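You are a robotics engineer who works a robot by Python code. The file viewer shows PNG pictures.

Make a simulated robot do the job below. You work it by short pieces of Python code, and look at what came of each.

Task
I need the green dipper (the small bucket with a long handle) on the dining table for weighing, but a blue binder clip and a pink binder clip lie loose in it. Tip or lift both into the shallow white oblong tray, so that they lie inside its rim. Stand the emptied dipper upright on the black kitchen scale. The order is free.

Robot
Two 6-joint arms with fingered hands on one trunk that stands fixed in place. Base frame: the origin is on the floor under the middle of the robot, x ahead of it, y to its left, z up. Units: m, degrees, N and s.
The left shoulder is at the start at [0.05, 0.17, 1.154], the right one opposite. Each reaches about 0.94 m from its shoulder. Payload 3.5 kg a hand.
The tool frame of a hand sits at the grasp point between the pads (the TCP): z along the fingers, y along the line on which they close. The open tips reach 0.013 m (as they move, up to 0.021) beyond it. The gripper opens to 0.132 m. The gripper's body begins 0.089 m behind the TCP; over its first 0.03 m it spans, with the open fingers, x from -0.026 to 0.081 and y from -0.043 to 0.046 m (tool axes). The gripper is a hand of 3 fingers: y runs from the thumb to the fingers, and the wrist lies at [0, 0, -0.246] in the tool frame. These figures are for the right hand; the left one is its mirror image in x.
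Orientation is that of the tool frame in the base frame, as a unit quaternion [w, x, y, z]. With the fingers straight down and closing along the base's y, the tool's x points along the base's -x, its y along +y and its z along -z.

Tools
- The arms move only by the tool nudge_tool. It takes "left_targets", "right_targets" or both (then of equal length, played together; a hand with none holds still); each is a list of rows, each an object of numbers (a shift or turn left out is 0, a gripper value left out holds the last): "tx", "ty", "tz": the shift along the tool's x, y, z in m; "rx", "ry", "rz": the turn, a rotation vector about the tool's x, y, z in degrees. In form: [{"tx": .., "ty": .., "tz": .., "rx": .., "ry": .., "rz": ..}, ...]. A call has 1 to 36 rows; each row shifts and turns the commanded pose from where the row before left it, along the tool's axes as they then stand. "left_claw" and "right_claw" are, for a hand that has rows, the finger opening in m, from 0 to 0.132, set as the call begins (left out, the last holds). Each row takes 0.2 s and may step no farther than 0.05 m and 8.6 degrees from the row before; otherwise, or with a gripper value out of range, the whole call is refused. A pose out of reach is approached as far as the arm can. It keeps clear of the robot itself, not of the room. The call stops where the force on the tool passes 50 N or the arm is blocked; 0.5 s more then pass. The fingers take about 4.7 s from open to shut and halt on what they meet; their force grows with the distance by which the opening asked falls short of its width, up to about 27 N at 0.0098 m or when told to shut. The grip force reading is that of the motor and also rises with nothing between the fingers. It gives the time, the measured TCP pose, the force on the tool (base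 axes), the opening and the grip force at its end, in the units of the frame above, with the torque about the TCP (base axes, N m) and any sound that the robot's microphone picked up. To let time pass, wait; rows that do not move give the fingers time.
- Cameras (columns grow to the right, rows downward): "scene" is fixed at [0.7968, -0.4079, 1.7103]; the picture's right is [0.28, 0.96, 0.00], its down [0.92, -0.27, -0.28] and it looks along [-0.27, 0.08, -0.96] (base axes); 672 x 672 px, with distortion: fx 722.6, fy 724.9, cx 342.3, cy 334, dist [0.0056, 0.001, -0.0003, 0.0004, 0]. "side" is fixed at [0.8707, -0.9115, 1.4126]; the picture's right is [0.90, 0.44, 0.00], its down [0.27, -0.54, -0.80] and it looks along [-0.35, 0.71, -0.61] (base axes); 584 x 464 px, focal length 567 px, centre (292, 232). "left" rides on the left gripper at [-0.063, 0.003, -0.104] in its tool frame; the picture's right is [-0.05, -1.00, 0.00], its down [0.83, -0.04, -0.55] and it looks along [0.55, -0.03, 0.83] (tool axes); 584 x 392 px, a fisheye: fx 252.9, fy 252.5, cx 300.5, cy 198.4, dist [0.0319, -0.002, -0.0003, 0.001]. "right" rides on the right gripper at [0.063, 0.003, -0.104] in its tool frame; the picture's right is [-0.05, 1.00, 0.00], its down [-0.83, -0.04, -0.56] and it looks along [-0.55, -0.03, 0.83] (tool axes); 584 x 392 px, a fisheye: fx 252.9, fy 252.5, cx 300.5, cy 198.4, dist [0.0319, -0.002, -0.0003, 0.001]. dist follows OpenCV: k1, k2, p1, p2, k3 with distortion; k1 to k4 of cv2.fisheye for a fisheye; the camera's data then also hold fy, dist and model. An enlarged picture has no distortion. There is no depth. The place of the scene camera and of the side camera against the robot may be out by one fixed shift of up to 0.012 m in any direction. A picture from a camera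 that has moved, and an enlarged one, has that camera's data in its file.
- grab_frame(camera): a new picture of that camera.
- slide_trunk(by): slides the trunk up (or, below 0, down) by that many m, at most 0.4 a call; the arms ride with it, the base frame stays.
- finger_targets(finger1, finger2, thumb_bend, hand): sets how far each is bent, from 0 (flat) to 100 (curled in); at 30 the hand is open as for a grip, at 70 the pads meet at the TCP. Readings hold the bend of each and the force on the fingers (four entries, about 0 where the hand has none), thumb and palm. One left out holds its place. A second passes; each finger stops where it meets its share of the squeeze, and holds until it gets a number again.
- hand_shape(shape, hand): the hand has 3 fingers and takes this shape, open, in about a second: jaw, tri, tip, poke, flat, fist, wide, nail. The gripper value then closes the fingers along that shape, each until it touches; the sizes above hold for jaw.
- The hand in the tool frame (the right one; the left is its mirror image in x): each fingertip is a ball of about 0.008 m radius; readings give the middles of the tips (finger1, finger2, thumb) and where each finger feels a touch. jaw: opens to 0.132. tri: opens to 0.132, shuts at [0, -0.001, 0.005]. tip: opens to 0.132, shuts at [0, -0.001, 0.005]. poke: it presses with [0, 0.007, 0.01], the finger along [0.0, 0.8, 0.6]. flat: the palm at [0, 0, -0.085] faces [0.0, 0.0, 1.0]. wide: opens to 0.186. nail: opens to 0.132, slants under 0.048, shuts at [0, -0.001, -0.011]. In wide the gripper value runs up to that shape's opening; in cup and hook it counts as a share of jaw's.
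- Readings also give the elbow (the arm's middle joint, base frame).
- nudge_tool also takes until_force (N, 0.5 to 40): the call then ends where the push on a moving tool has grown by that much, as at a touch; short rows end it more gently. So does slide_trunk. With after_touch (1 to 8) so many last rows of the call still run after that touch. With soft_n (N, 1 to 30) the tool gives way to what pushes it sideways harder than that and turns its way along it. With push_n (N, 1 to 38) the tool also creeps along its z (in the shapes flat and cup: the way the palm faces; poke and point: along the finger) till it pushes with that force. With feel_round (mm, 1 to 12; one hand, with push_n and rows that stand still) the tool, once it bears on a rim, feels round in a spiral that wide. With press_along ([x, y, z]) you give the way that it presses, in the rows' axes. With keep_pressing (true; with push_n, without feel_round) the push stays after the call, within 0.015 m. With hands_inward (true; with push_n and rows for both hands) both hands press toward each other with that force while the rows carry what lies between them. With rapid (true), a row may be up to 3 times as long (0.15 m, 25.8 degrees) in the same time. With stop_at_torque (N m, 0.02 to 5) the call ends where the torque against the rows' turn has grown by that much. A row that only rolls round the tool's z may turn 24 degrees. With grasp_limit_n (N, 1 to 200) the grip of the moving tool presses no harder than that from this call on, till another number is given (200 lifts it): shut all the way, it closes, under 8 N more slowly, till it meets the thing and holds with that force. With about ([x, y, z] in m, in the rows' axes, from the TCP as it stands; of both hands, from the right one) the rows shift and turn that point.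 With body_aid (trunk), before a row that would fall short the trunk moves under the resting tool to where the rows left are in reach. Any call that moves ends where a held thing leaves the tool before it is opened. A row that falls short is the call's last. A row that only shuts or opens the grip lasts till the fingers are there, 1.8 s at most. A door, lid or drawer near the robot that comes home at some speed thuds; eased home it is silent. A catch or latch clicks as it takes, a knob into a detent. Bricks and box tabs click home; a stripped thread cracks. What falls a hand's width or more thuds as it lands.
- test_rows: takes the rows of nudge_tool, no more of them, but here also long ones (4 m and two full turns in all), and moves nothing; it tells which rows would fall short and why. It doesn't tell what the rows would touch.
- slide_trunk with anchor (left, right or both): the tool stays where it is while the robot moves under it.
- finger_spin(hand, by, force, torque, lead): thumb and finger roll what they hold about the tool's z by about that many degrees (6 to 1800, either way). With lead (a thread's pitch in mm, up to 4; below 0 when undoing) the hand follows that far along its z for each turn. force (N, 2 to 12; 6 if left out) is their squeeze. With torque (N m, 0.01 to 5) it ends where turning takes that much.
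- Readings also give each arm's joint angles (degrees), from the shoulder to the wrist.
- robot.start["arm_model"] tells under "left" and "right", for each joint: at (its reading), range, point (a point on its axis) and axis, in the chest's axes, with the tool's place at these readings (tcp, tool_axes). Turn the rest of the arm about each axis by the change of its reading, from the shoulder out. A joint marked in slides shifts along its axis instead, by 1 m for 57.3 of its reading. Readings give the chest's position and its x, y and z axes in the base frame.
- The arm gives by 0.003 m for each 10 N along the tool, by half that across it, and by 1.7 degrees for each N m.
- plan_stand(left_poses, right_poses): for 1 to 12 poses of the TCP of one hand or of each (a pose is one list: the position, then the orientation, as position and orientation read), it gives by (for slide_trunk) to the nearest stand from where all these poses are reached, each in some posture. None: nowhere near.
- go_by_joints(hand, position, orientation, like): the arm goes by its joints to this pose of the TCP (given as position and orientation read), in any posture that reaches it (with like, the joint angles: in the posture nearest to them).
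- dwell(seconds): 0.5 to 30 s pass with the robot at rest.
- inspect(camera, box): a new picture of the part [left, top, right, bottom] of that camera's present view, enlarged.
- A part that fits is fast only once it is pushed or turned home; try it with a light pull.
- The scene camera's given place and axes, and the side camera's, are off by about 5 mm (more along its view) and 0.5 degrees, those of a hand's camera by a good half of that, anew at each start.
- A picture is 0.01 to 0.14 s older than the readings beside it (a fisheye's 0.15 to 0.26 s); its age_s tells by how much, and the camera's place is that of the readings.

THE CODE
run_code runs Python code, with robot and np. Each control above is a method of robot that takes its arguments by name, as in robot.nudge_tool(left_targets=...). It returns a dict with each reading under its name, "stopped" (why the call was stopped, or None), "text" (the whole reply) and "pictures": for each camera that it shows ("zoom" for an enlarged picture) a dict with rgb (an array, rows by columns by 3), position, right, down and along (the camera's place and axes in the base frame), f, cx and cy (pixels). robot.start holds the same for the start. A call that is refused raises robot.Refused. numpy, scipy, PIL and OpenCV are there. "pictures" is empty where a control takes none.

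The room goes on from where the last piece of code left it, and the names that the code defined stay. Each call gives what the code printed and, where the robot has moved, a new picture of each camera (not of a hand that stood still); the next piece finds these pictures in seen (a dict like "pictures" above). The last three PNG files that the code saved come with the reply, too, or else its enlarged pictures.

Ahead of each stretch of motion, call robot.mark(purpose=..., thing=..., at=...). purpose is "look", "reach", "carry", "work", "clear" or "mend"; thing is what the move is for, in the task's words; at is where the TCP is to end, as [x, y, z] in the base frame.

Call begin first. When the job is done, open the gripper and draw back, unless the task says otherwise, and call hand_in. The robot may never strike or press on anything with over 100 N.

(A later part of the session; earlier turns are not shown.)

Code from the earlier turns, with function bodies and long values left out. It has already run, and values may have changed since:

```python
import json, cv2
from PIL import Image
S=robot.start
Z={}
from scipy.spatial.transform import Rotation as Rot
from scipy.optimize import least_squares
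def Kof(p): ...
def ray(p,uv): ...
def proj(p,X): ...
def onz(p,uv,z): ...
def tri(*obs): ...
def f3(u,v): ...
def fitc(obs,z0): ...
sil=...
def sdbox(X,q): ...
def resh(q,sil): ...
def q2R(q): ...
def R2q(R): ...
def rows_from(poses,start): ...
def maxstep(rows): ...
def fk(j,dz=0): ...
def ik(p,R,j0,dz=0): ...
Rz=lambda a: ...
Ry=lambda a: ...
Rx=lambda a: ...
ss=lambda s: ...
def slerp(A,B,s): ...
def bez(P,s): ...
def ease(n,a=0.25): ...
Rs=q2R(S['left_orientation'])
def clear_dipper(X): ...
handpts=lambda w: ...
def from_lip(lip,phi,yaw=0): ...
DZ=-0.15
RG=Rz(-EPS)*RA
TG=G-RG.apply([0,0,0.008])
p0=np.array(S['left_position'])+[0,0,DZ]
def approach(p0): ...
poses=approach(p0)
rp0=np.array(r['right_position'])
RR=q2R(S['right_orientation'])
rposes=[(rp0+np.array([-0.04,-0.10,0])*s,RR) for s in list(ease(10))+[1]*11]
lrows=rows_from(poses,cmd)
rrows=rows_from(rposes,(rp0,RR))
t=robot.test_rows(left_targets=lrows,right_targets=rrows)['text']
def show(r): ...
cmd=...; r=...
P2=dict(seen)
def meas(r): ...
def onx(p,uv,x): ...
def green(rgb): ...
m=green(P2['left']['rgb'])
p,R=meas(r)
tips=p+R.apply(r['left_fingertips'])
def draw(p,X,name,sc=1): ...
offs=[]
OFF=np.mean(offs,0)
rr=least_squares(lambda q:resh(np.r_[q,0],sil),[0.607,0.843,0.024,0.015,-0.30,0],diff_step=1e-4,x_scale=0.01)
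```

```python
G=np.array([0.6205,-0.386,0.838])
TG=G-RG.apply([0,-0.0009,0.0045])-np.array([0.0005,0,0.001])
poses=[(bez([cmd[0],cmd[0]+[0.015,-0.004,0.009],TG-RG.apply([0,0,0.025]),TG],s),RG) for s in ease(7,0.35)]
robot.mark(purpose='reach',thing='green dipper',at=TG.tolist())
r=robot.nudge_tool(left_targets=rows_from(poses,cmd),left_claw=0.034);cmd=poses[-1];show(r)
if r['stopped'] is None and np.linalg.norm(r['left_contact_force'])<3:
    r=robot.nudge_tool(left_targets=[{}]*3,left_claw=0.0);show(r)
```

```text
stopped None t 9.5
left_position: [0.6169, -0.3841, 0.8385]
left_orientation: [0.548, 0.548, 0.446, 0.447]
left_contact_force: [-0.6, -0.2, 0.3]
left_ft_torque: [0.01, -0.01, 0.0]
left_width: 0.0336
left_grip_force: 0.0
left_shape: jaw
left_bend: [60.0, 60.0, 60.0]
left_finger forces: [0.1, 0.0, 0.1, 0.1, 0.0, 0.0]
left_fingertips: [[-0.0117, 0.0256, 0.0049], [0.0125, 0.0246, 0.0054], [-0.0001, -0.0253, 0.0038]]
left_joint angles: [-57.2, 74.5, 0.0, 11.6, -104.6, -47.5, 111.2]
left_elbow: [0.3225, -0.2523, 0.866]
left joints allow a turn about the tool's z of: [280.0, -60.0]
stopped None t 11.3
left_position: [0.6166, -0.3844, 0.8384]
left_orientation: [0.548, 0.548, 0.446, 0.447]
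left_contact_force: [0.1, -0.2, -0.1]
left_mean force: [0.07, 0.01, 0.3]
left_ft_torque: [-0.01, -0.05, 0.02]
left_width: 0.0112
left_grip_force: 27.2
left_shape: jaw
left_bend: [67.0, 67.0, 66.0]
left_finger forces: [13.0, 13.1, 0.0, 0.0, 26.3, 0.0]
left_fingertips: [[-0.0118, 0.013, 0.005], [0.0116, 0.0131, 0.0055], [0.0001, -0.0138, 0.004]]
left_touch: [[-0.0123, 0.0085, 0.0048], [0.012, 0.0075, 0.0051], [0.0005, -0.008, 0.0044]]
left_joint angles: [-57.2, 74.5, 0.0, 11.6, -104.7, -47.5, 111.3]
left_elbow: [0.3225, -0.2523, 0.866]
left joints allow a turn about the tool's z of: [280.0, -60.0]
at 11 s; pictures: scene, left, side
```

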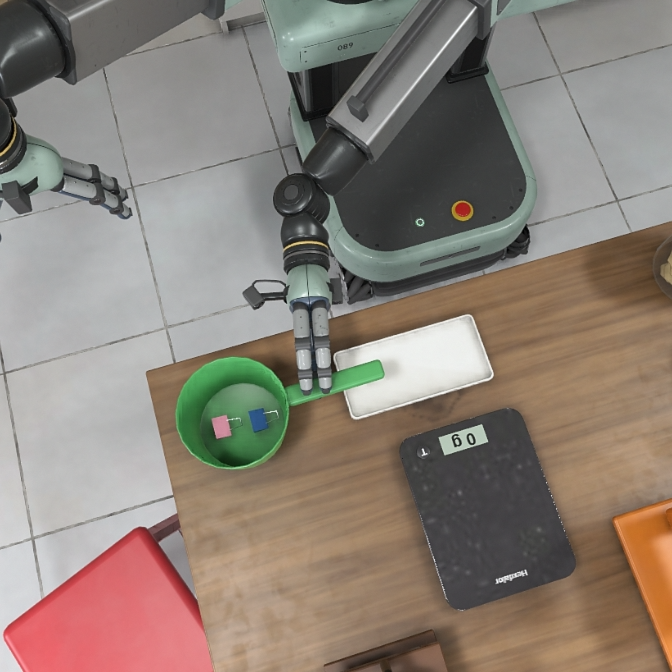

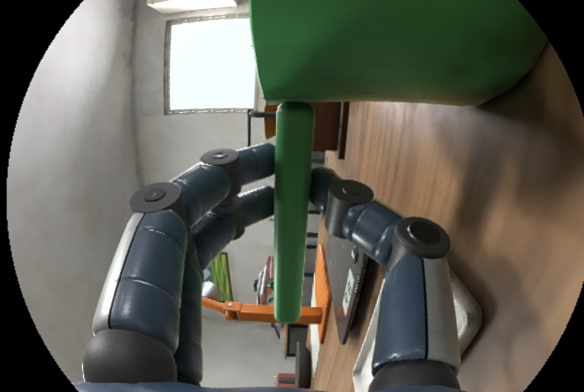

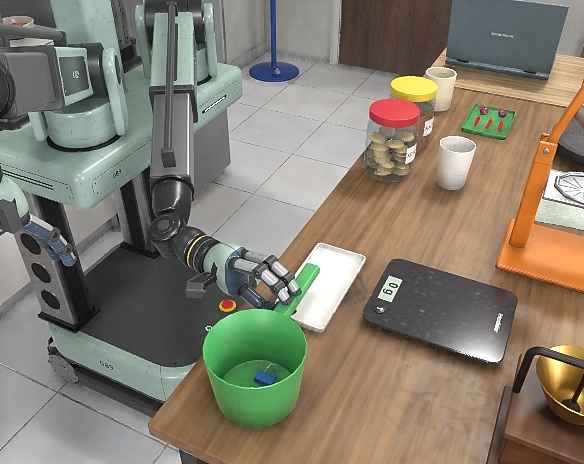

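```python
P3=dict(seen); r3=r
Z['g1']=robot.inspect(camera='scene',box=[160,290,400,490])['pictures']['zoom']
C0=np.array([0.6079,-0.4902,0.751])+np.array([0.0132,-0.0008,0.001]); HD=0.1015
lip0=C0+[0,-0.068,HD]
print(from_lip([0.61,-0.22,0.785],90)[0])
robot.mark(purpose='carry',thing='green dipper',at=from_lip([0.61,-0.22,0.785],90)[0].tolist())
poses=[(TG+np.array([0,0.008*s*s,0.04*s]),RG) for s in ease(6,0.4)]
r=robot.nudge_tool(left_targets=rows_from(poses,cmd));cmd=poses[-1];show(r)
Z['g2']=robot.inspect(camera='scene',box=[160,290,400,490])['pictures']['zoom']
Z['g3']=robot.inspect(camera='side',box=[180,220,400,440])['pictures']['zoom']
```

```text
[ 0.6045 -0.2044  0.9589]
stopped None t 12.9
left_position: [0.6143, -0.3757, 0.8776]
left_orientation: [0.547, 0.55, 0.447, 0.445]
left_contact_force: [0.4, 0.0, -1.2]
left_ft_torque: [0.08, 0.02, -0.03]
left_width: 0.0108
left_grip_force: 26.8
left_shape: jaw
left_bend: [68.0, 67.0, 66.0]
left_finger forces: [11.6, 14.0, 0.1, 0.0, 26.6, 0.0]
left_fingertips: [[-0.0125, 0.0118, 0.005], [0.0114, 0.0137, 0.0051], [0.0001, -0.0138, 0.004]]
left_touch: [[-0.0109, 0.0075, 0.0037], [0.0123, 0.0093, 0.0045], [-0.0008, -0.0078, 0.0039]]
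left_joint angles: [-56.8, 78.1, 0.0, 10.6, -101.5, -46.2, 106.4]
left_elbow: [0.3226, -0.2445, 0.8981]
left joints allow a turn about the tool's z of: [280.0, -60.0]
at 13 s; pictures: scene, left, side, 035_zoom.png, 037_zoom.png, 038_zoom.png
```

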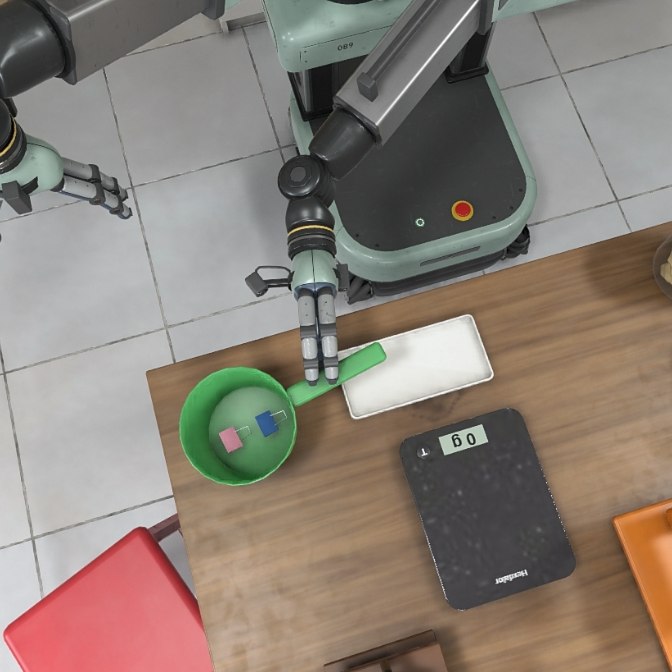

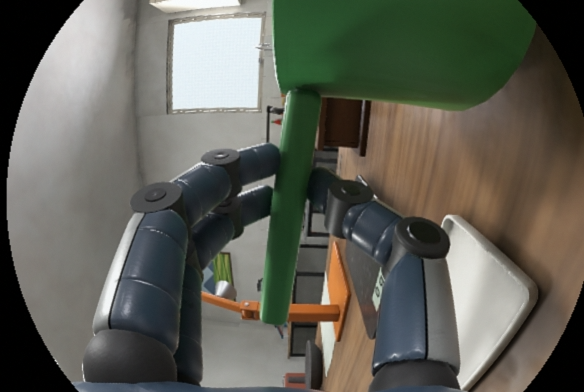

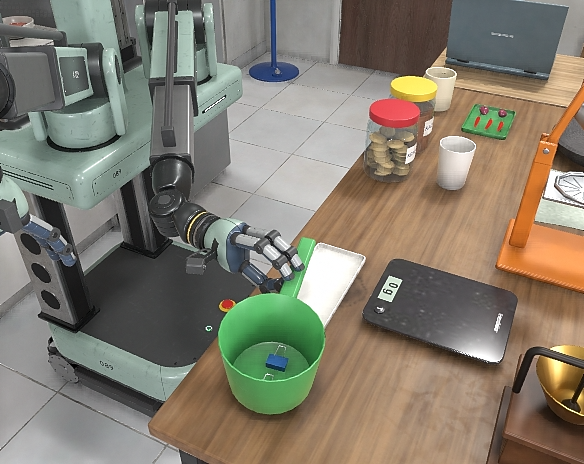

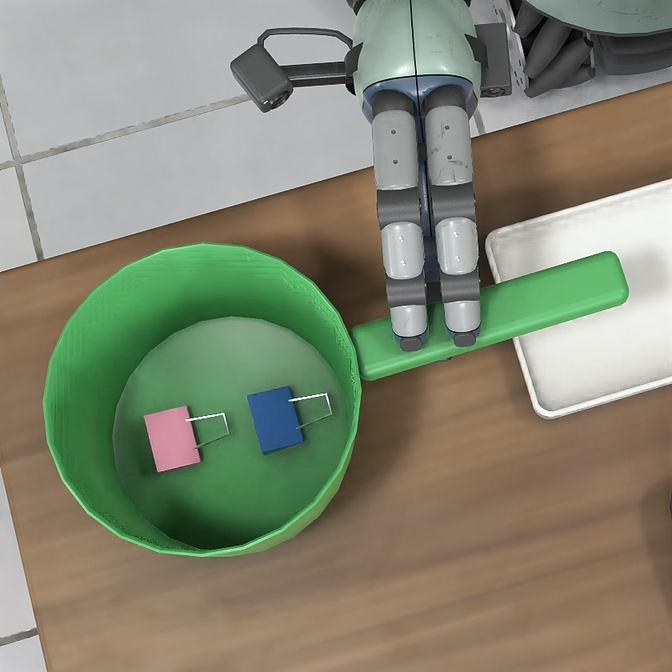

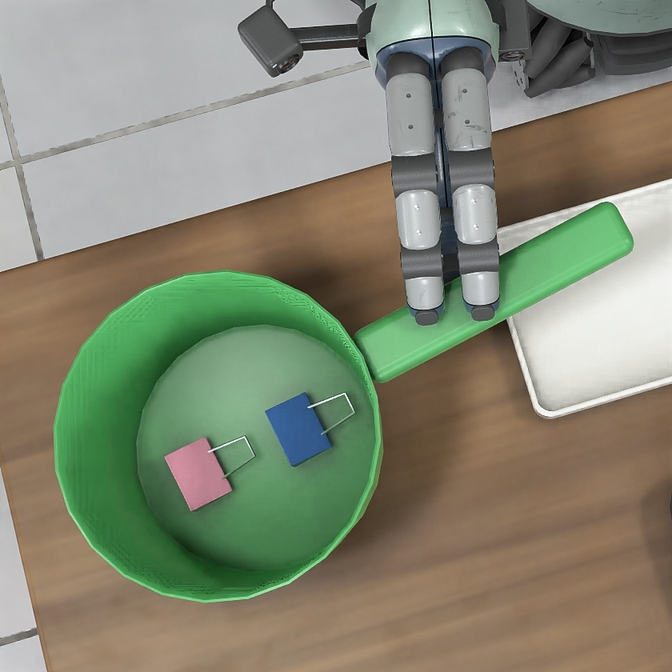

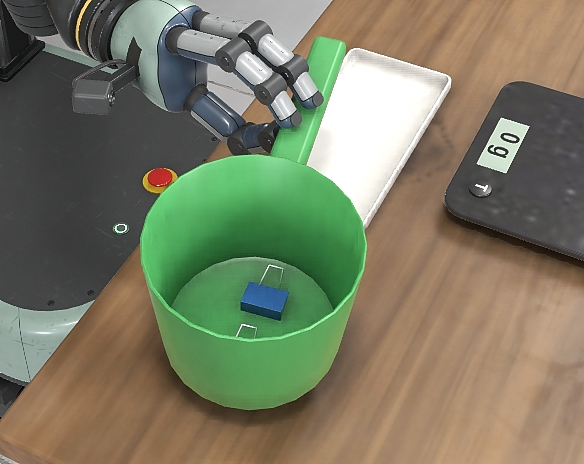

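```python
P4=dict(seen); r4=r
Z['g4']=robot.inspect(camera='scene',box=[160,290,400,490])['pictures']['zoom']
Z['g5']=robot.inspect(camera='scene',box=[275,320,395,440])['pictures']['zoom']
q=robot.inspect(camera='left',box=[200,70,400,330]);Z['g6']=q['pictures']['zoom'];print(q['text'])
for k in ['g1','g2','g4']:
    m=green(Z[k]['rgb']);m[:190]=0;v,u=np.nonzero(m);print(k,u.mean(),v.mean())
```

```text
1.95 times; it has an f, cx and cy of its own
g1 246.43786927834103 385.8630710163919
g2 259.1816292337384 412.37013000784714
g4 259.18179311222593 412.36484838199885
at 13 s; pictures: 040_zoom.png, 041_zoom.png, 042_zoom.png
```

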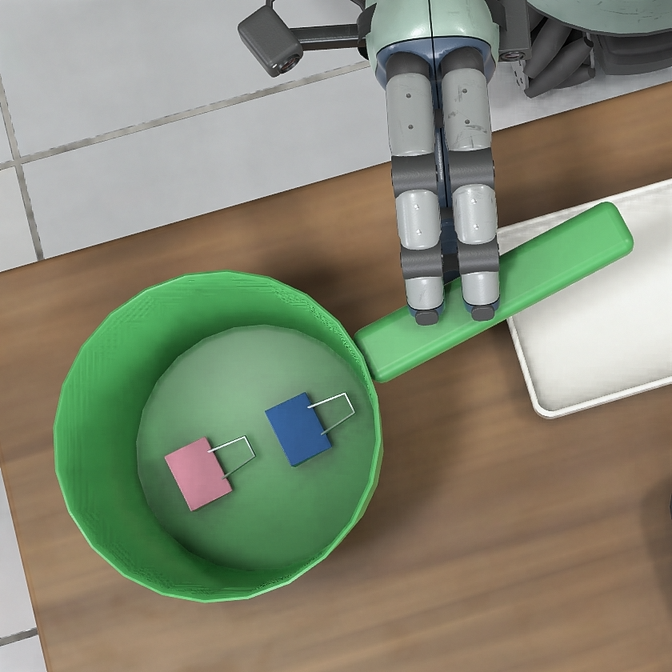

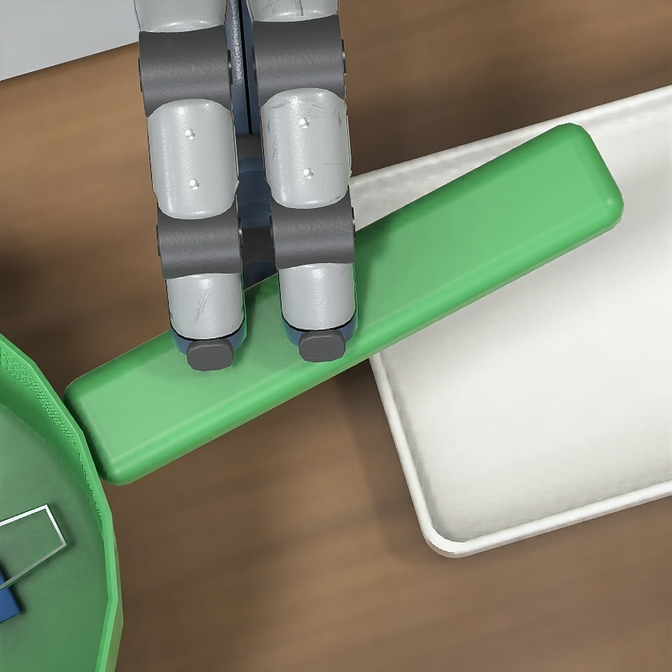

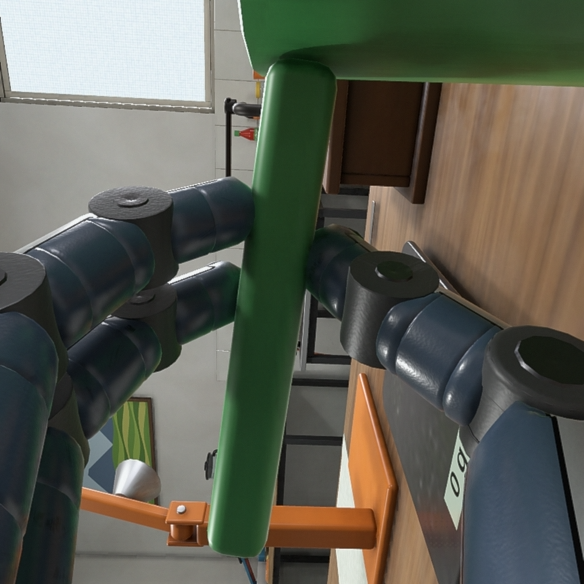

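```python
OFF=np.array([0.0135,-0.0008,0.0012])
def fixcam(p):
    q=dict(p);q['position']=np.array(p['position'])+OFF;return q
# dipper frame: origin at the rim centre, z up, handle along +y
SH=np.array([0.068,0.058,0.1015,0.1905,-0.016])  # rim r, base r, height, handle end, handle z
def sdf(X,sh):
    r=np.hypot(X[...,0],X[...,1]);z=X[...,2]
    a=r-(sh[0]+(sh[0]-sh[1])*np.clip(z,-sh[2],0)/sh[2]);b=np.maximum(z,-sh[2]-z)
    d1=np.hypot(np.maximum(a,0),np.maximum(b,0))+np.minimum(np.maximum(a,b),0)
    rr=0.004;c=np.abs(X-[0,(0.066+sh[3])/2,sh[4]])-[0.012-rr,(sh[3]-0.066)/2-rr,0.0075-rr]
    d2=np.linalg.norm(np.maximum(c,0),axis=-1)+np.minimum(c.max(-1),0)-rr
    return np.minimum(d1,d2)
def outline(p,n=120,minarea=800):
    m=cv2.morphologyEx(green(p['rgb']).astype(np.uint8),cv2.MORPH_OPEN,np.ones((3,3)))
    cs=[c[:,0] for c in cv2.findContours(m,cv2.RETR_EXTERNAL,cv2.CHAIN_APPROX_NONE)[0] if cv2.contourArea(c)>minarea]
    c=np.concatenate(cs);h,w=m.shape;c=c[(c[:,0]>1)&(c[:,1]>1)&(c[:,0]<w-2)&(c[:,1]<h-2)]
    return c[::max(1,len(c)//n)]
def fitpose(pics,c0,D0,shape=False):
    RY=[ray(p,uv) for p in pics for uv in outline(p)]
    O=np.array([a for a,b in RY]);Dv=np.array([b for a,b in RY])
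    T=((c0-O)*Dv).sum(1)[:,None]+np.linspace(-0.2,0.2,500)[None]
    X=O[:,None]+T[...,None]*Dv[:,None]
    def res(q):
        D=Rot.from_rotvec(q[3:6])*D0
        return sdf((X-(c0+q[:3]))@D.as_matrix(),SH+q[6:] if shape else SH).min(1)
    x=np.zeros(11 if shape else 6)
    for fs in (0.01,0.003,0.0008):
        s=least_squares(res,x,loss='cauchy',f_scale=fs,x_scale=0.01,max_nfev=30);x=s.x
    print('fit median residual %.4f'%np.median(np.abs(s.fun)))
    return c0+x[:3],Rot.from_rotvec(x[3:6])*D0,(SH+x[6:] if shape else SH)
c_0,D_0,SH=fitpose([fixcam(Z['sc1']),fixcam(Z['sd1'])],C0+[0,0,HD],Rot.identity(),True);print(c_0,D_0.as_euler('ZXY',degrees=True),SH)
c_4,D_4,_=fitpose([fixcam(Z['g2']),fixcam(Z['g3'])],c_0+[0.017,0.01,0.03],Rz(10)*Rx(6));print(c_4,D_4.as_euler('ZXY',degrees=True))
p,R=meas(r4);print('tips in dipper',D_4.inv().apply(p+R.apply(r4['left_fingertips'])-c_4))
p,R=meas(r3);print('tips before',D_0.inv().apply(p+R.apply(r3['left_fingertips'])-c_0))
```

```text
fit median residual 0.0002
[ 0.6208 -0.4907  0.8522] [ 0.4231  0.0098 -0.9223] [ 0.0681  0.056   0.0952  0.1907 -0.0146]
fit median residual 0.0002
[ 0.6444 -0.4864  0.8799] [10.8365  5.9     2.9099]
tips in dipper [[-0.0088  0.1013 -0.0014]
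 [ 0.0005  0.1234 -0.0013]
 [-0.0037  0.1107 -0.0279]]
tips before [[-0.0011  0.0937 -0.0009]
 [ 0.0043  0.1165 -0.0008]
 [ 0.      0.1056 -0.0277]]
at 13 s; pictures: none, as the robot has not moved
```

```python
r=robot.dwell(seconds=0.5);show(r)
def track(r,c,D,bs=[160,290,400,490],bd=[180,220,400,440]):
    a=robot.inspect(camera='scene',box=bs)['pictures']['zoom'];b=robot.inspect(camera='side',box=bd)['pictures']['zoom']
    c,D,_=fitpose([fixcam(a),fixcam(b)],c,D);print('rim centre',c,'yaw,tilt,roll',D.as_euler('ZXY',degrees=True))
    p,R=meas(r);print('tips in dipper',D.inv().apply(p+R.apply(r['left_fingertips'])-c))
    return c,D,a,b
c_5,D_5,za,zb=track(r,c_4,D_4)
m=green(za['rgb']);m[:190]=0;v,u=np.nonzero(m);print(u.mean(),v.mean())
```

```text
stopped None t 13.4
left_position: [0.6145, -0.3756, 0.8779]
left_orientation: [0.546, 0.55, 0.447, 0.447]
left_contact_force: [0.0, -0.5, -1.0]
left_mean force: [0.25, 0.18, -1.22]
left_ft_torque: [0.04, 0.02, 0.03]
left_width: 0.0108
left_grip_force: 26.8
left_shape: jaw
left_bend: [68.0, 67.0, 66.0]
left_finger forces: [11.5, 14.0, 0.0, 0.1, 26.6, 0.1]
left_fingertips: [[-0.0125, 0.0118, 0.005], [0.0114, 0.0137, 0.0051], [0.0001, -0.0138, 0.004]]
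left_touch: [[-0.011, 0.0071, 0.0043], [0.0124, 0.0093, 0.0056], [-0.0001, -0.0075, 0.0046]]
left_joint angles: [-56.8, 78.1, 0.0, 10.6, -101.6, -46.2, 106.5]
left_elbow: [0.3226, -0.2445, 0.8981]
fit median residual 0.0003
rim centre [ 0.6448 -0.4862  0.8803] yaw,tilt,roll [10.973   5.8446  2.8993]
tips in dipper [[-0.0088  0.1012 -0.0014]
 [ 0.0005  0.1233 -0.0012]
 [-0.0036  0.1107 -0.0279]]
259.76565365331413 412.9336753622574
at 13 s; pictures: scene, side, 044_zoom.png, 045_zoom.png
```

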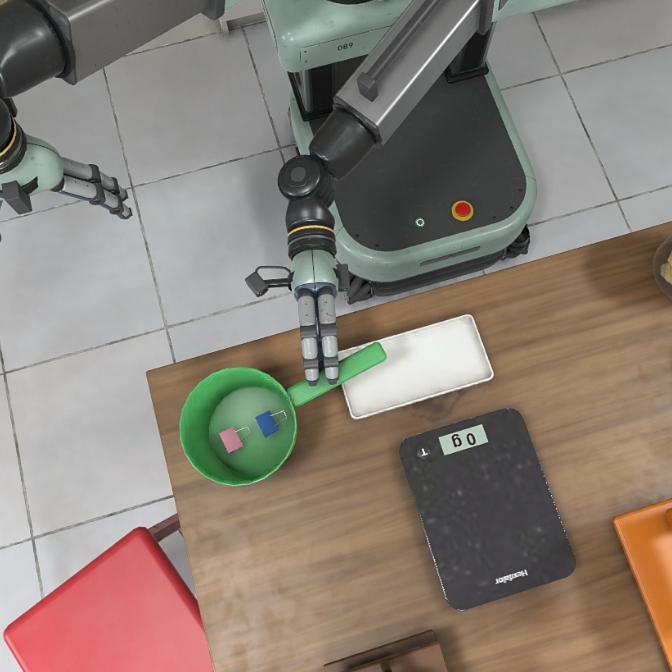

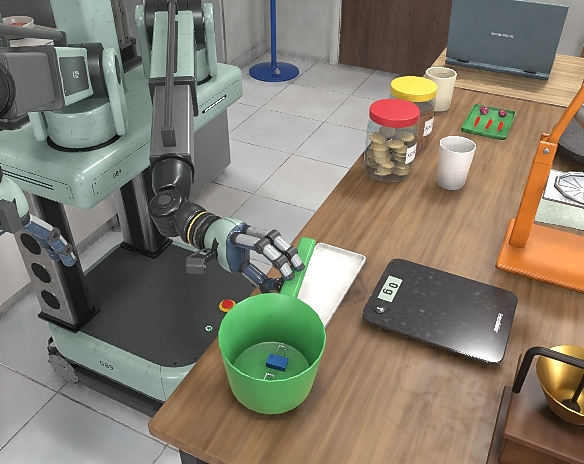

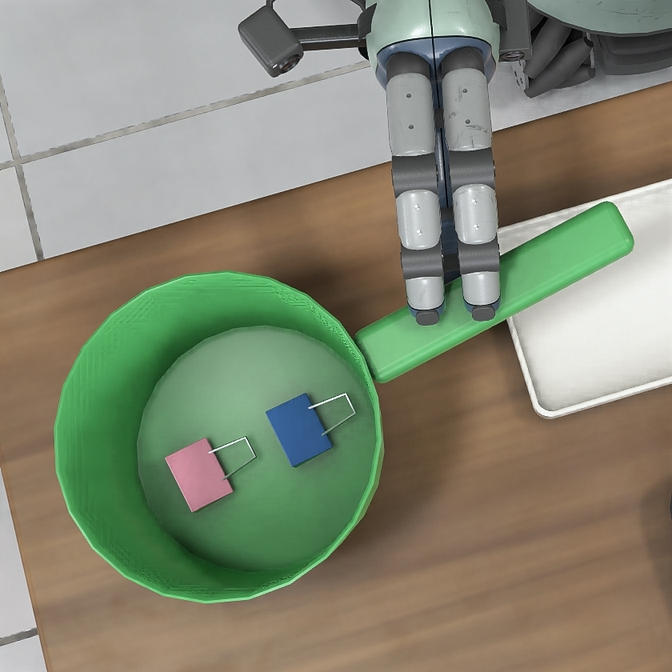

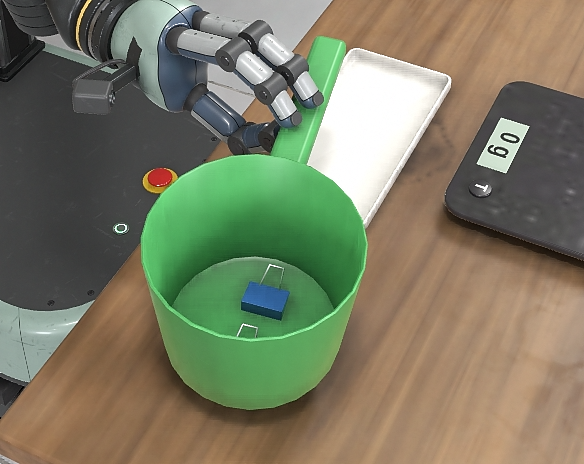

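```python
from scipy.interpolate import PchipInterpolator
LIP=np.array([0,-SH[0],0])
def set_hold(c,D):
    global HT,HR
    HT=D.inv().apply(cmd[0]-c);HR=D.inv()*cmd[1]
def Dof(yaw,tilt,roll=0): return Rz(yaw)*Rx(tilt)*Ry(roll)
def tcp_lip(k):
    D=Dof(*k[3:]);c=np.array(k[:3])-D.apply(LIP);return c+D.apply(HT),D*HR
def dip_of(pose):
    D=pose[1]*HR.inv();return pose[0]-D.apply(HT),D
set_hold(c_5,D_5)
ang=np.linspace(0,2*np.pi,72,endpoint=False)
SURF=np.concatenate([np.c_[(SH[0]+(SH[1]-SH[0])*s)*np.cos(ang),(SH[0]+(SH[1]-SH[0])*s)*np.sin(ang),np.full(72,-SH[2]*s)] for s in np.linspace(0,1,6)])
def path(keys,n,a=0.25,f=tcp_lip):
    keys=np.array(keys,float);ps=[f(k) for k in keys]
    d=[0]+[max(np.linalg.norm(b[0]-a_[0])/0.05,(a_[1].inv()*b[1]).magnitude()/0.15) for a_,b in zip(ps,ps[1:])]
    u=np.cumsum(d)/np.sum(d);sp=PchipInterpolator(u,keys)
    return [f(sp(s)) for s in ease(n,a)]
def report(poses,j=None):
    j=np.array(r['left_joint angles'])
    for i,ps in enumerate(poses):
        c,D=dip_of(ps);X=c+D.apply(SURF);j=ik(*ps,j,DZ)
        print(i+1,ps[0],'lip',c+D.apply(LIP),'tilt %.0f'%np.degrees(np.arccos(D.apply([0,0,1])[2])),'low',X[X[:,2].argmin()],np.round(j))
k0=[*(c_5+D_5.apply(LIP)),*D_5.as_euler('ZXY',degrees=True)]
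KEYS=[k0,[0.640,-0.49,0.875,7,20,2],[0.626,-0.42,0.865,4,35,1],[0.611,-0.295,0.82,0,65,0],[0.61,-0.245,0.795,0,80,0]]
report(path(KEYS,14))
poses=path(KEYS[:2],8,0.4);rows=rows_from(poses,cmd);print(maxstep(rows))
t=robot.test_rows(left_targets=rows_from(path(KEYS,30),cmd))['text'];print(t)
if 'fall short' not in t:
    robot.mark(purpose='carry',thing='green dipper',at=tcp_lip(KEYS[-1])[0].tolist())
    r=robot.nudge_tool(left_targets=rows);cmd=poses[-1];show(r)
    c_6,D_6,za,zb=track(r,*dip_of(cmd),bs=[190,270,470,490],bd=[180,170,420,410])
```

```text
1 [ 0.6152 -0.3727  0.8813] lip [ 0.6563 -0.5484  0.8737] tilt 7 low [ 0.6697 -0.5169  0.7802] [ -56.   78.    0.   10. -101.  -45.  105.]
2 [ 0.6142 -0.36    0.8911] lip [ 0.6524 -0.5358  0.8744] tilt 10 low [ 0.6572 -0.5046  0.7824] [ -56.   79.    0.    9. -100.  -43.  100.]
3 [ 0.6126 -0.3396  0.9068] lip [ 0.6461 -0.5142  0.8749] tilt 15 low [ 0.6466 -0.4772  0.7857] [-54.  81.   0.   8. -96. -40.  92.]
4 [ 0.6108 -0.3126  0.9278] lip [ 0.6384 -0.4831  0.8748] tilt 22 low [ 0.6347 -0.4369  0.7907] [-52.  84.   0.   6. -89. -36.  78.]
5 [ 0.609  -0.2868  0.9442] lip [ 0.6314 -0.4503  0.8709] tilt 28 low [ 0.6288 -0.3941  0.7929] [-50.  87.   0.   5. -81. -33.  63.]
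6 [ 0.6077 -0.2642  0.9574] lip [ 0.6257 -0.4181  0.8646] tilt 35 low [ 0.6196 -0.3534  0.794 ] [-48.  89.   0.   4. -72. -32.  47.]
7 [ 0.607  -0.2453  0.9675] lip [ 0.621  -0.3871  0.8565] tilt 42 low [ 0.6165 -0.3141  0.7944] [-46.  92.   0.   3. -64. -32.  31.]
8 [ 0.6061 -0.2293  0.9735] lip [ 0.6166 -0.3567  0.8459] tilt 49 low [ 0.614  -0.2766  0.7933] [-45.  94.   0.   3. -57. -33.  17.]
9 [ 0.605  -0.2165  0.9764] lip [ 0.6132 -0.3275  0.8341] tilt 57 low [ 0.6123 -0.2414  0.7917] [-44.  95.   0.   2. -51. -34.   5.]
10 [ 0.604  -0.2074  0.977 ] lip [ 0.6112 -0.2999  0.8221] tilt 64 low [ 0.6112 -0.2093  0.7907] [-44.  96.   0.   2. -49. -37.  -4.]
11 [ 0.6032 -0.202   0.9758] lip [ 0.6104 -0.2746  0.8106] tilt 71 low [ 0.6104 -0.1808  0.7906] [-44.  97.   0.   2. -49. -41. -11.]
12 [ 0.6029 -0.2002  0.973 ] lip [ 0.6101 -0.2578  0.802 ] tilt 76 low [ 0.6101 -0.1626  0.7905] [-45.  97.   0.   3. -49. -43. -15.]
13 [ 0.6028 -0.1998  0.9706] lip [ 0.61   -0.2482  0.7968] tilt 79 low [ 0.61   -0.1524  0.7904] [-45.  97.   0.   3. -50. -45. -17.]
14 [ 0.6028 -0.1997  0.9697] lip [ 0.61  -0.245  0.795] tilt 80 low [ 0.61   -0.1492  0.7903] [-45.  97.   0.   3. -50. -45. -18.]
(np.float64(0.015683321830939), np.float64(3.0732279960574775))
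every row is in reach
left fingertips at the last pose, as now bent (base frame): [[0.601, -0.214, 0.961], [0.61, -0.21, 0.983], [0.606, -0.186, 0.965]]
stopped None t 15.4
left_position: [0.6105, -0.3176, 0.9241]
left_orientation: [0.489, 0.633, 0.374, 0.469]
left_contact_force: [0.3, -0.2, -1.8]
left_ft_torque: [0.08, 0.02, -0.01]
left_width: 0.0108
left_grip_force: 26.7
left_shape: jaw
left_bend: [68.0, 67.0, 66.0]
left_finger forces: [11.8, 13.8, 0.2, 0.0, 26.4, 0.1]
left_fingertips: [[-0.0125, 0.0118, 0.005], [0.0114, 0.0137, 0.0051], [0.0001, -0.0138, 0.004]]
left_touch: [[-0.0108, 0.0069, 0.0034], [0.0115, 0.0091, 0.005], [0.0, -0.0081, 0.0038]]
left_joint angles: [-52.4, 83.5, 0.0, 6.6, -91.0, -36.6, 81.5]
left_elbow: [0.3144, -0.1706, 0.9549]
left joints allow a turn about the tool's z of: [250.0, -90.0]
fit median residual 0.0004
rim centre [ 0.6309 -0.4265  0.8988] yaw,tilt,roll [ 6.7194 19.2732  1.9941]
tips in dipper [[-0.0079  0.1004  0.0001]
 [ 0.0014  0.1224  0.0004]
 [-0.0027  0.11   -0.0263]]
at 15 s; pictures: scene, left, side, 049_zoom.png, 050_zoom.png
```

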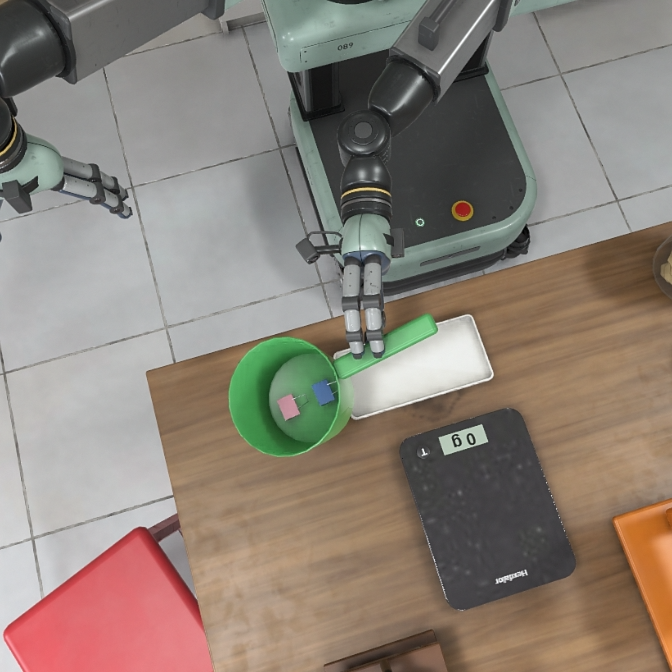

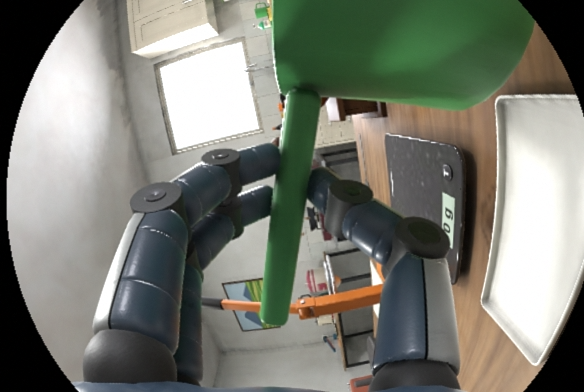

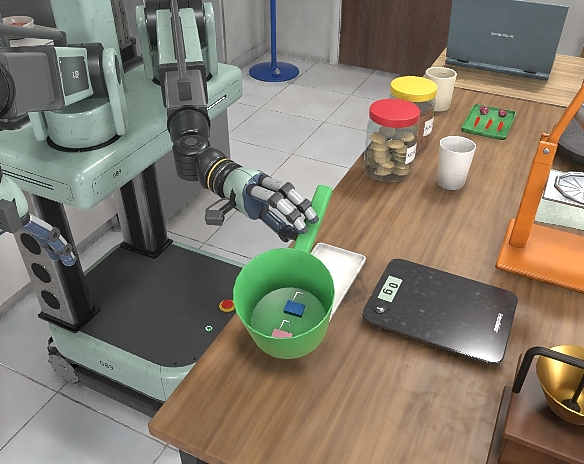

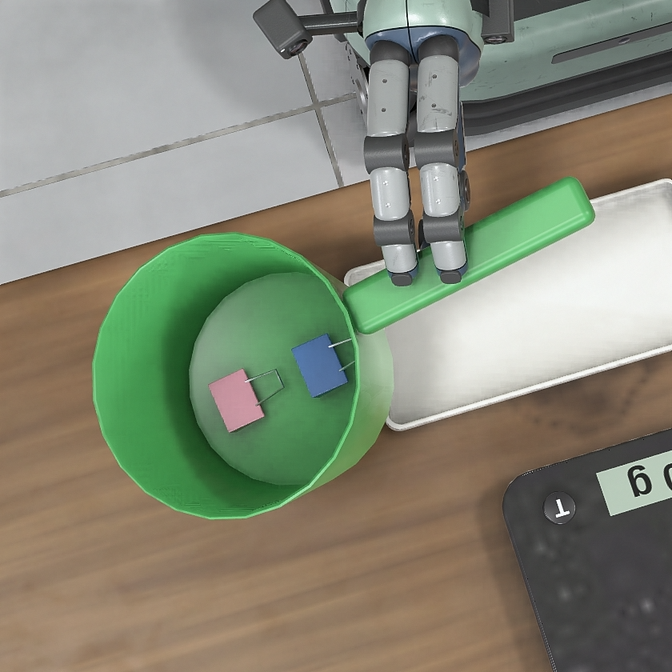

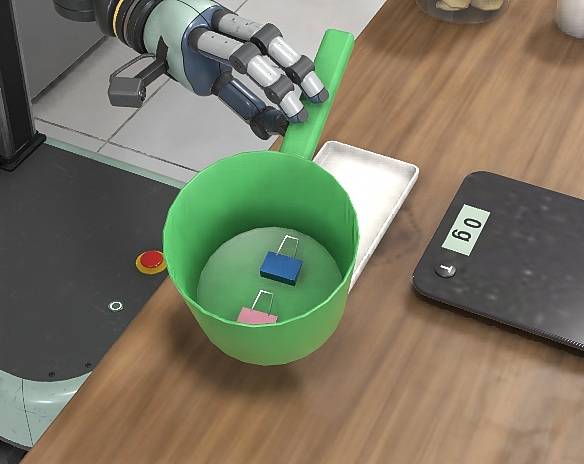

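```python
P6=dict(seen)
poses=path(KEYS[1:],20,0.25);rows=rows_from(poses,cmd);print(maxstep(rows))
robot.mark(purpose='carry',thing='green dipper',at=poses[-1][0].tolist())
r=robot.nudge_tool(left_targets=rows);cmd=poses[-1];show(r)
c_7,D_7,za,zb=track(r,*dip_of(cmd),bs=[320,230,560,470],bd=[240,120,440,340])
print('lip',c_7+D_7.apply(LIP))
```

```text
(np.float64(0.014828454687429191), np.float64(4.080644776184217))
stopped None t 19.5
left_position: [0.602, -0.1983, 0.9711]
left_orientation: [0.13, 0.825, 0.055, 0.547]
left_contact_force: [0.3, 0.0, -2.3]
left_ft_torque: [0.02, -0.03, -0.02]
left_width: 0.0109
left_grip_force: 26.7
left_shape: jaw
left_bend: [68.0, 67.0, 66.0]
left_finger forces: [12.3, 13.2, 0.0, 0.0, 25.9, 0.0]
left_fingertips: [[-0.0125, 0.0118, 0.005], [0.0123, 0.0135, 0.0043], [0.0001, -0.0138, 0.004]]
left_touch: [[-0.0111, 0.0065, 0.0042], [0.0128, 0.0078, 0.0049], [-0.0004, -0.0078, 0.004]]
left_joint angles: [-45.3, 97.0, 0.0, 2.7, -50.0, -45.3, -17.9]
left_elbow: [0.3074, -0.0899, 1.0483]
left joints allow a turn about the tool's z of: [150.0, -190.0]
fit median residual 0.0008
rim centre [ 0.6089 -0.2345  0.8639] yaw,tilt,roll [-1.2728 78.095   1.5767]
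tips in dipper [[-0.0083  0.0997 -0.0007]
 [ 0.0006  0.1229 -0.0001]
 [-0.0028  0.1099 -0.0268]]
lip [ 0.6086 -0.2486  0.7973]
at 20 s; pictures: scene, left, side, 053_zoom.png, 054_zoom.png
```

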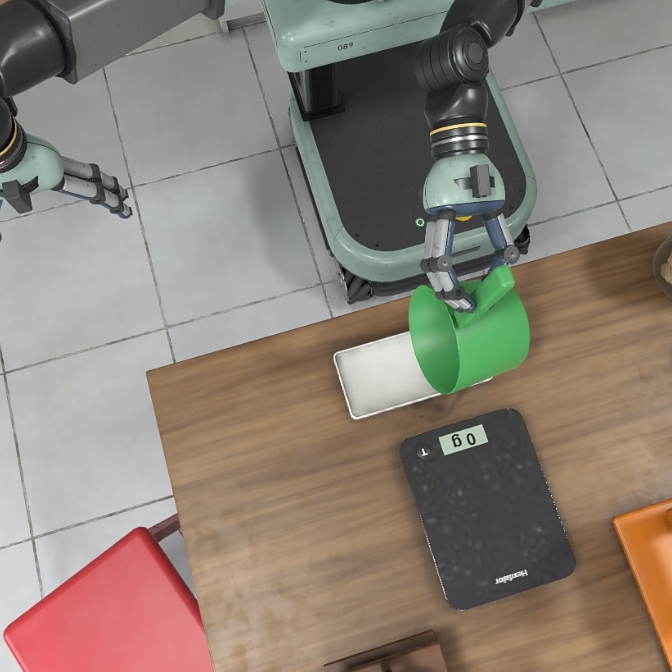

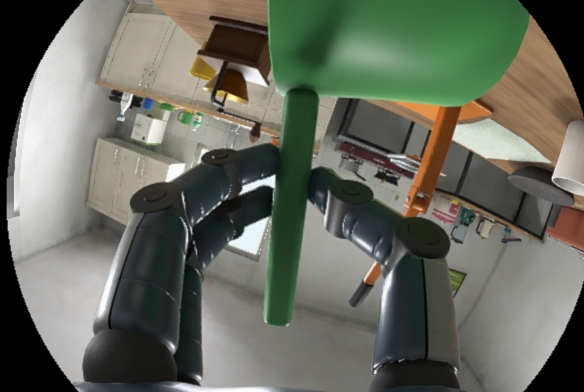

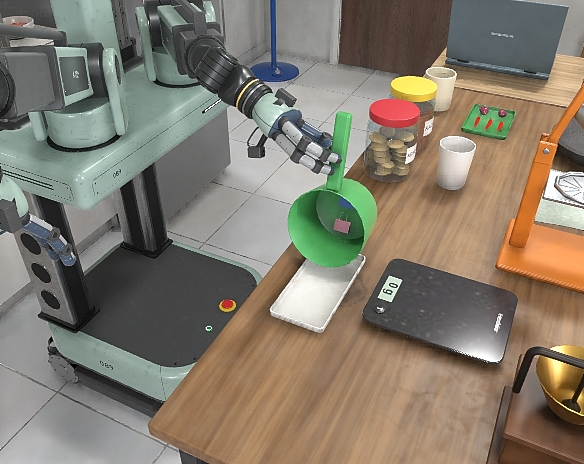

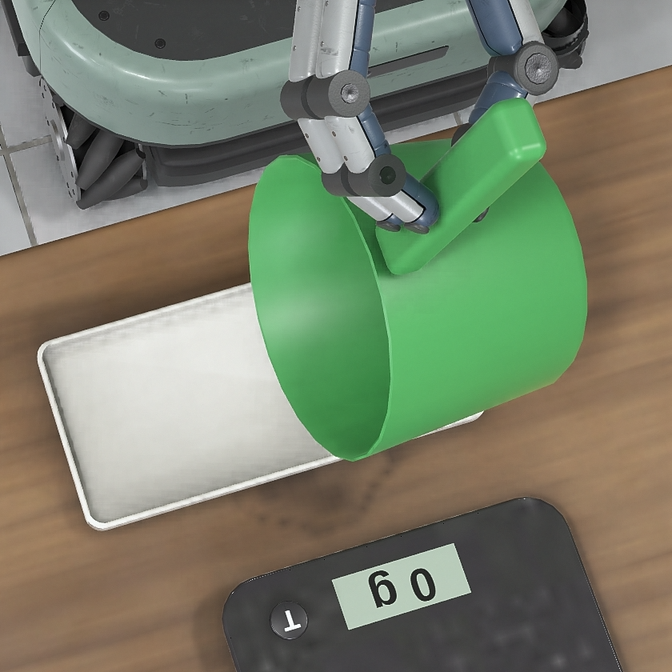

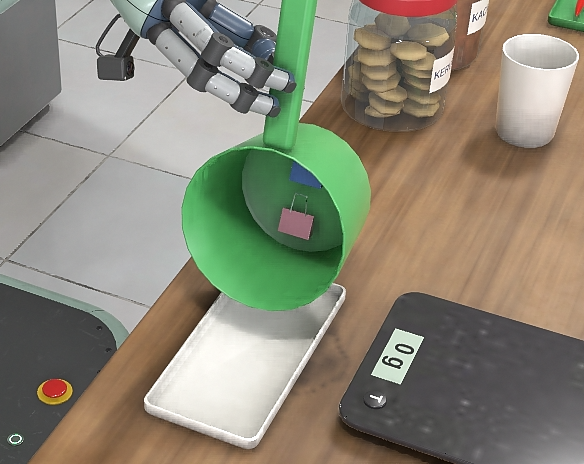

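```python
P7=dict(seen)
zc=robot.inspect(camera='side',box=[280,170,390,275])['pictures']['zoom']
def in_dip(p,uv,c,D,z):
    o,d=ray(fixcam(p),uv);o=D.inv().apply(o-c);d=D.inv().apply(d);return o+d*(z-o[2])/d[2]
print('pink',in_dip(zb,(296,225),c_7,D_7,-0.084),'blue lower edge',in_dip(zb,(306,184),c_7,D_7,-0.081))
# tray rim corners from the left camera (three places) and the fixed ones
print(tri((Z['t2'],(70,225)),(Z['L1'],(52,413)),(P6['left'],(483,304))))
print(tri((Z['t2'],(476,251)),(Z['L1'],(240,425)),(P6['left'],(497,97))))
print(tri((Z['t2'],(56,425)),(Z['L1'],(45,500)),(P6['left'],(536,363))))
print(tri((fixcam(Z['sc2']),(356,50)),(fixcam(Z['sd1']),(357,30))),tri((fixcam(Z['sc2']),(399,172)),(fixcam(Z['sd1']),(457,58))),tri((fixcam(Z['h1']),(440,492)),(fixcam(Z['t1']),(268,378))))
set_hold(c_7,D_7)
k7=[*(c_7+D_7.apply(LIP)),*D_7.as_euler('ZXY',degrees=True)]
print(k7,(D_7*Rx(-78.1)).as_rotvec(degrees=True))
draw(fixcam(zc),c_7+D_7.apply(SURF[:72]),'a1.png',2)
```

```text
pink [ 0.0011 -0.0294 -0.084 ] blue lower edge [ 0.0052  0.0104 -0.081 ]
(array([ 0.6558, -0.1452,  0.7578]), [0.0007, 0.0017, 0.0024])
(array([ 0.6564, -0.348 ,  0.7565]), [0.002, 0.0004, 0.0017])
(array([ 0.5629, -0.1478,  0.7585]), [0.0008, 0.0012, 0.0006])
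(array([ 0.5647, -0.1514,  0.7593]), [0.0002, 0.0002]) (array([ 0.6553, -0.1537,  0.7635]), [0.0007, 0.0007]) (array([ 0.6558, -0.3474,  0.7627]), [0.0002, 0.0002])
[np.float64(0.6085879049717647), np.float64(-0.24857214882187922), np.float64(0.7973464677370091), np.float64(-1.2727865132156204), np.float64(78.09501403204501), np.float64(1.5767280027458925)] [-0.0014  0.3252  0.27  ]
at 20 s; pictures: a1.png
```

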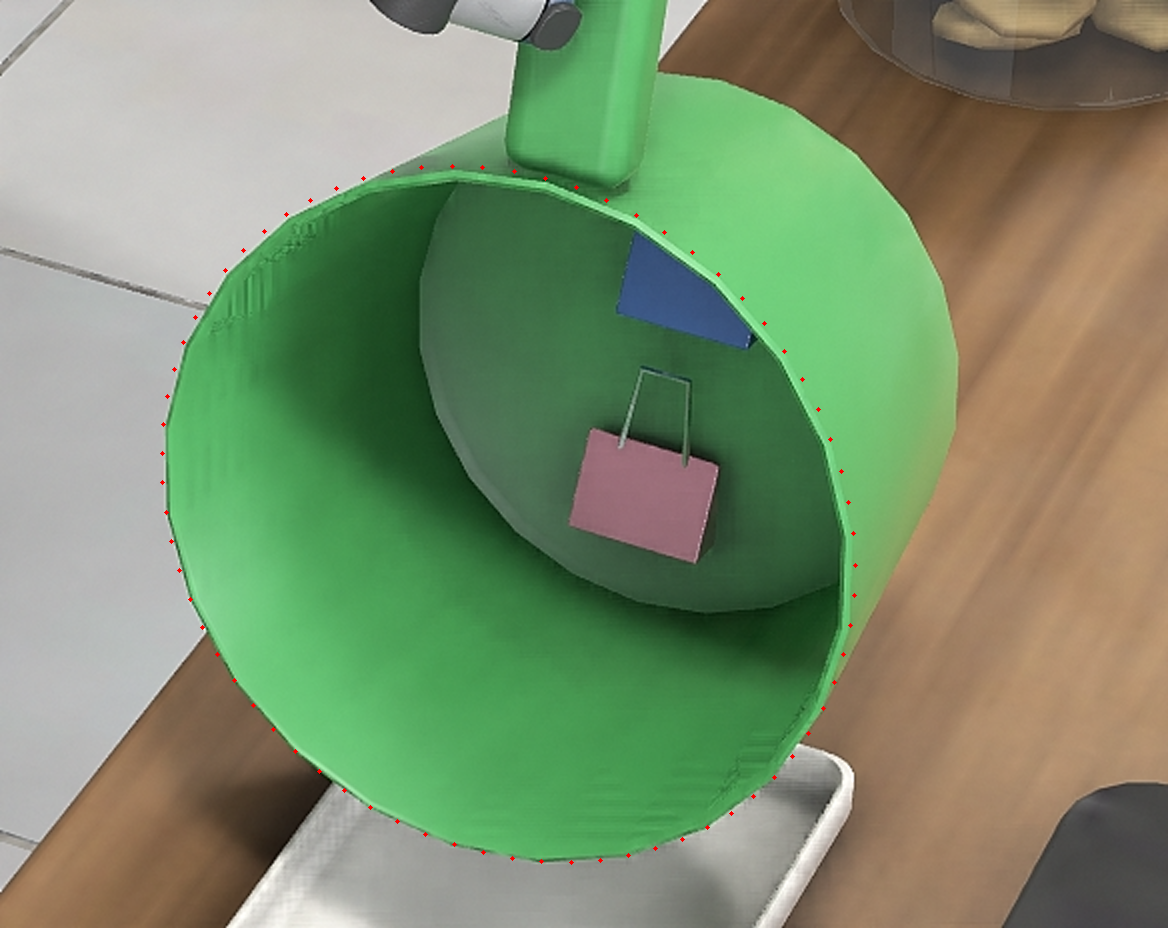

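```python
h=lambda u,v:((u+.5)/2-.5,(v+.5)/2-.5)
def dcam(p,c,D):
    q=fixcam(p);Di=D.inv();q['position']=Di.apply(q['position']-c)
    for k in ('right','down','along'): q[k]=Di.apply(p[k])
    return q
A=dcam(Z['c1'],c_0,D_0);B=dcam(zc,c_7,D_7);A2=dcam(Z['sd1'],c_0,D_0)
for nm,a,b in [('pink lo-',(159,318),(569,524)),('pink lo+',(187,439),(697,562)),('pink up-',(249,297),(592,429)),('pink up+',(278,418),(718,466)),('wire',(335,337),(666,373)),('blue lo-',(380,276),(617,311)),('blue lo+',(410,398),(749,349))]:
    print(nm,onz(A,a,-0.084),onz(B,h(*b),-0.084),tri((A,a),(B,h(*b))))
print('blue start',tri((A,(380,276)),(A2,(211,326))),tri((A,(410,398)),(A2,(250,338))),tri((A,(499,377)),(A2,(263,323))))
fl=[h(*u) for u in [(450,192),(428,240),(419,310),(432,390),(470,470),(520,535),(580,577),(650,604),(710,612),(780,604),(830,586)]]
def res(q): return [np.linalg.norm(onz(B,uv,-0.0965)[:2]-q[:2])-q[2] for uv in fl]
print('floor circle now',least_squares(res,[0,0,0.056]).x)
```

```text
pink lo- [-0.0188 -0.0362 -0.084 ] [-0.014 -0.039 -0.084] (array([-0.015 , -0.0361, -0.079 ]), [0.0026, 0.0026])
pink lo+ [ 0.0089 -0.0367 -0.084 ] [ 0.0135 -0.0391 -0.084 ] (array([ 0.0122, -0.0367, -0.08  ]), [0.0025, 0.0025])
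pink up- [-0.0176 -0.0161 -0.084 ] [-0.0121 -0.0172 -0.084 ] (array([-0.0147, -0.0166, -0.0835]), [0.0027, 0.0027])
pink up+ [ 0.0102 -0.0166 -0.084 ] [ 0.0147 -0.0175 -0.084 ] (array([ 0.0125, -0.0171, -0.0838]), [0.0023, 0.0023])
wire [-0.0034 -0.0003 -0.084 ] [ 0.0013 -0.0011 -0.084 ] (array([-0.0011, -0.0008, -0.0839]), [0.0024, 0.0024])
blue lo- [-0.0137  0.0126 -0.084 ] [-0.0105  0.0089 -0.084 ] (array([-0.0099,  0.0128, -0.0761]), [0.0019, 0.0019])
blue lo+ [ 0.0144  0.012  -0.084 ] [ 0.0172  0.0086 -0.084 ] (array([ 0.0176,  0.0122, -0.0766]), [0.0017, 0.0017])
blue start (array([-0.0136,  0.0126, -0.0855]), [0.0004, 0.0004]) (array([ 0.015 ,  0.0122, -0.0816]), [0.0002, 0.0002]) (array([ 0.0144,  0.0315, -0.0892]), [0.0002, 0.0002])
floor circle now [-0.0006 -0.0016  0.056 ]
at 20 s; pictures: none, as the robot has not moved
```

```python
k7=[*(c_7+D_7.apply(LIP)),0,78.1,0]
poses=path([k7,[0.61,-0.228,0.781,0,90,0],[0.61,-0.215,0.771,0,103,0]],14,0.25);rows=rows_from(poses,cmd);print(maxstep(rows));report(poses[::3])
t=robot.test_rows(left_targets=rows)['text'];print(t)
if 'fall short' not in t:
    robot.mark(purpose='work',thing='blue binder clip and pink binder clip',at=poses[-1][0].tolist())
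    r=robot.nudge_tool(left_targets=rows);cmd=poses[-1];show(r)
    c_8,D_8,za,zb=track(r,*dip_of(cmd),bs=[320,230,560,470],bd=[240,120,440,340])
    print('lip',c_8+D_8.apply(LIP))
    zc=robot.inspect(camera='side',box=[265,195,385,335])['pictures']['zoom']
```

```text
(np.float64(0.005676734812106667), np.float64(2.355405405405412))
1 [ 0.6021 -0.2     0.9694] lip [ 0.6086 -0.2479  0.7968] tilt 78 low [ 0.6086 -0.1522  0.7895] [-46.  97.   0.   3. -51. -45. -18.]
2 [ 0.603  -0.2056  0.9651] lip [ 0.6095 -0.2381  0.789 ] tilt 83 low [ 0.6095 -0.2381  0.789 ] [-47.  96.   0.   3. -52. -48. -21.]
3 [ 0.6035 -0.2167  0.9592] lip [ 0.61   -0.2273  0.7805] tilt 91 low [ 0.61   -0.2273  0.7805] [-48.  96.   0.   4. -55. -51. -25.]
4 [ 0.6035 -0.2308  0.953 ] lip [ 0.61   -0.2193  0.7743] tilt 98 low [ 0.61   -0.2193  0.7743] [-50.  95.   0.   5. -57. -55. -29.]
5 [ 0.6035 -0.2424  0.9482] lip [ 0.61   -0.2152  0.7712] tilt 103 low [ 0.61   -0.2152  0.7712] [-52.  95.   0.   6. -59. -58. -31.]
every row is in reach
left fingertips at the last pose, as now bent (base frame): [[0.602, -0.252, 0.934], [0.611, -0.257, 0.956], [0.607, -0.228, 0.949]]
stopped None t 22.7
left_position: [0.6035, -0.242, 0.9501]
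left_orientation: [-0.05, 0.832, -0.067, 0.549]
left_contact_force: [-0.3, -0.2, -1.2]
left_ft_torque: [0.0, -0.02, -0.02]
left_width: 0.0109
left_grip_force: 26.6
left_shape: jaw
left_bend: [68.0, 67.0, 66.0]
left_finger forces: [12.0, 14.1, 0.0, 0.0, 25.9, 0.0]
left_fingertips: [[-0.0125, 0.0118, 0.005], [0.0123, 0.0135, 0.0043], [0.0001, -0.0138, 0.004]]
left_touch: [[-0.0112, 0.0066, 0.0051], [0.0117, 0.0083, 0.004], [0.0003, -0.0093, 0.0034]]
left_joint angles: [-51.7, 94.5, 0.0, 6.2, -59.2, -58.1, -31.3]
left_elbow: [0.3162, -0.1624, 1.039]
left joints allow a turn about the tool's z of: [140.0, -200.0]
fit median residual 0.0013
rim centre [ 0.6114 -0.2271  0.8383] yaw,tilt,roll [ 155.4006   81.6248 -155.7398]
tips in dipper [[-0.0028  0.0994  0.0113]
 [ 0.0075  0.1219  0.0141]
 [ 0.0034  0.1117 -0.0137]]
lip [ 0.6155 -0.2181  0.7709]
at 23 s; pictures: scene, left, side, 059_zoom.png, 060_zoom.png, 061_zoom.png
```

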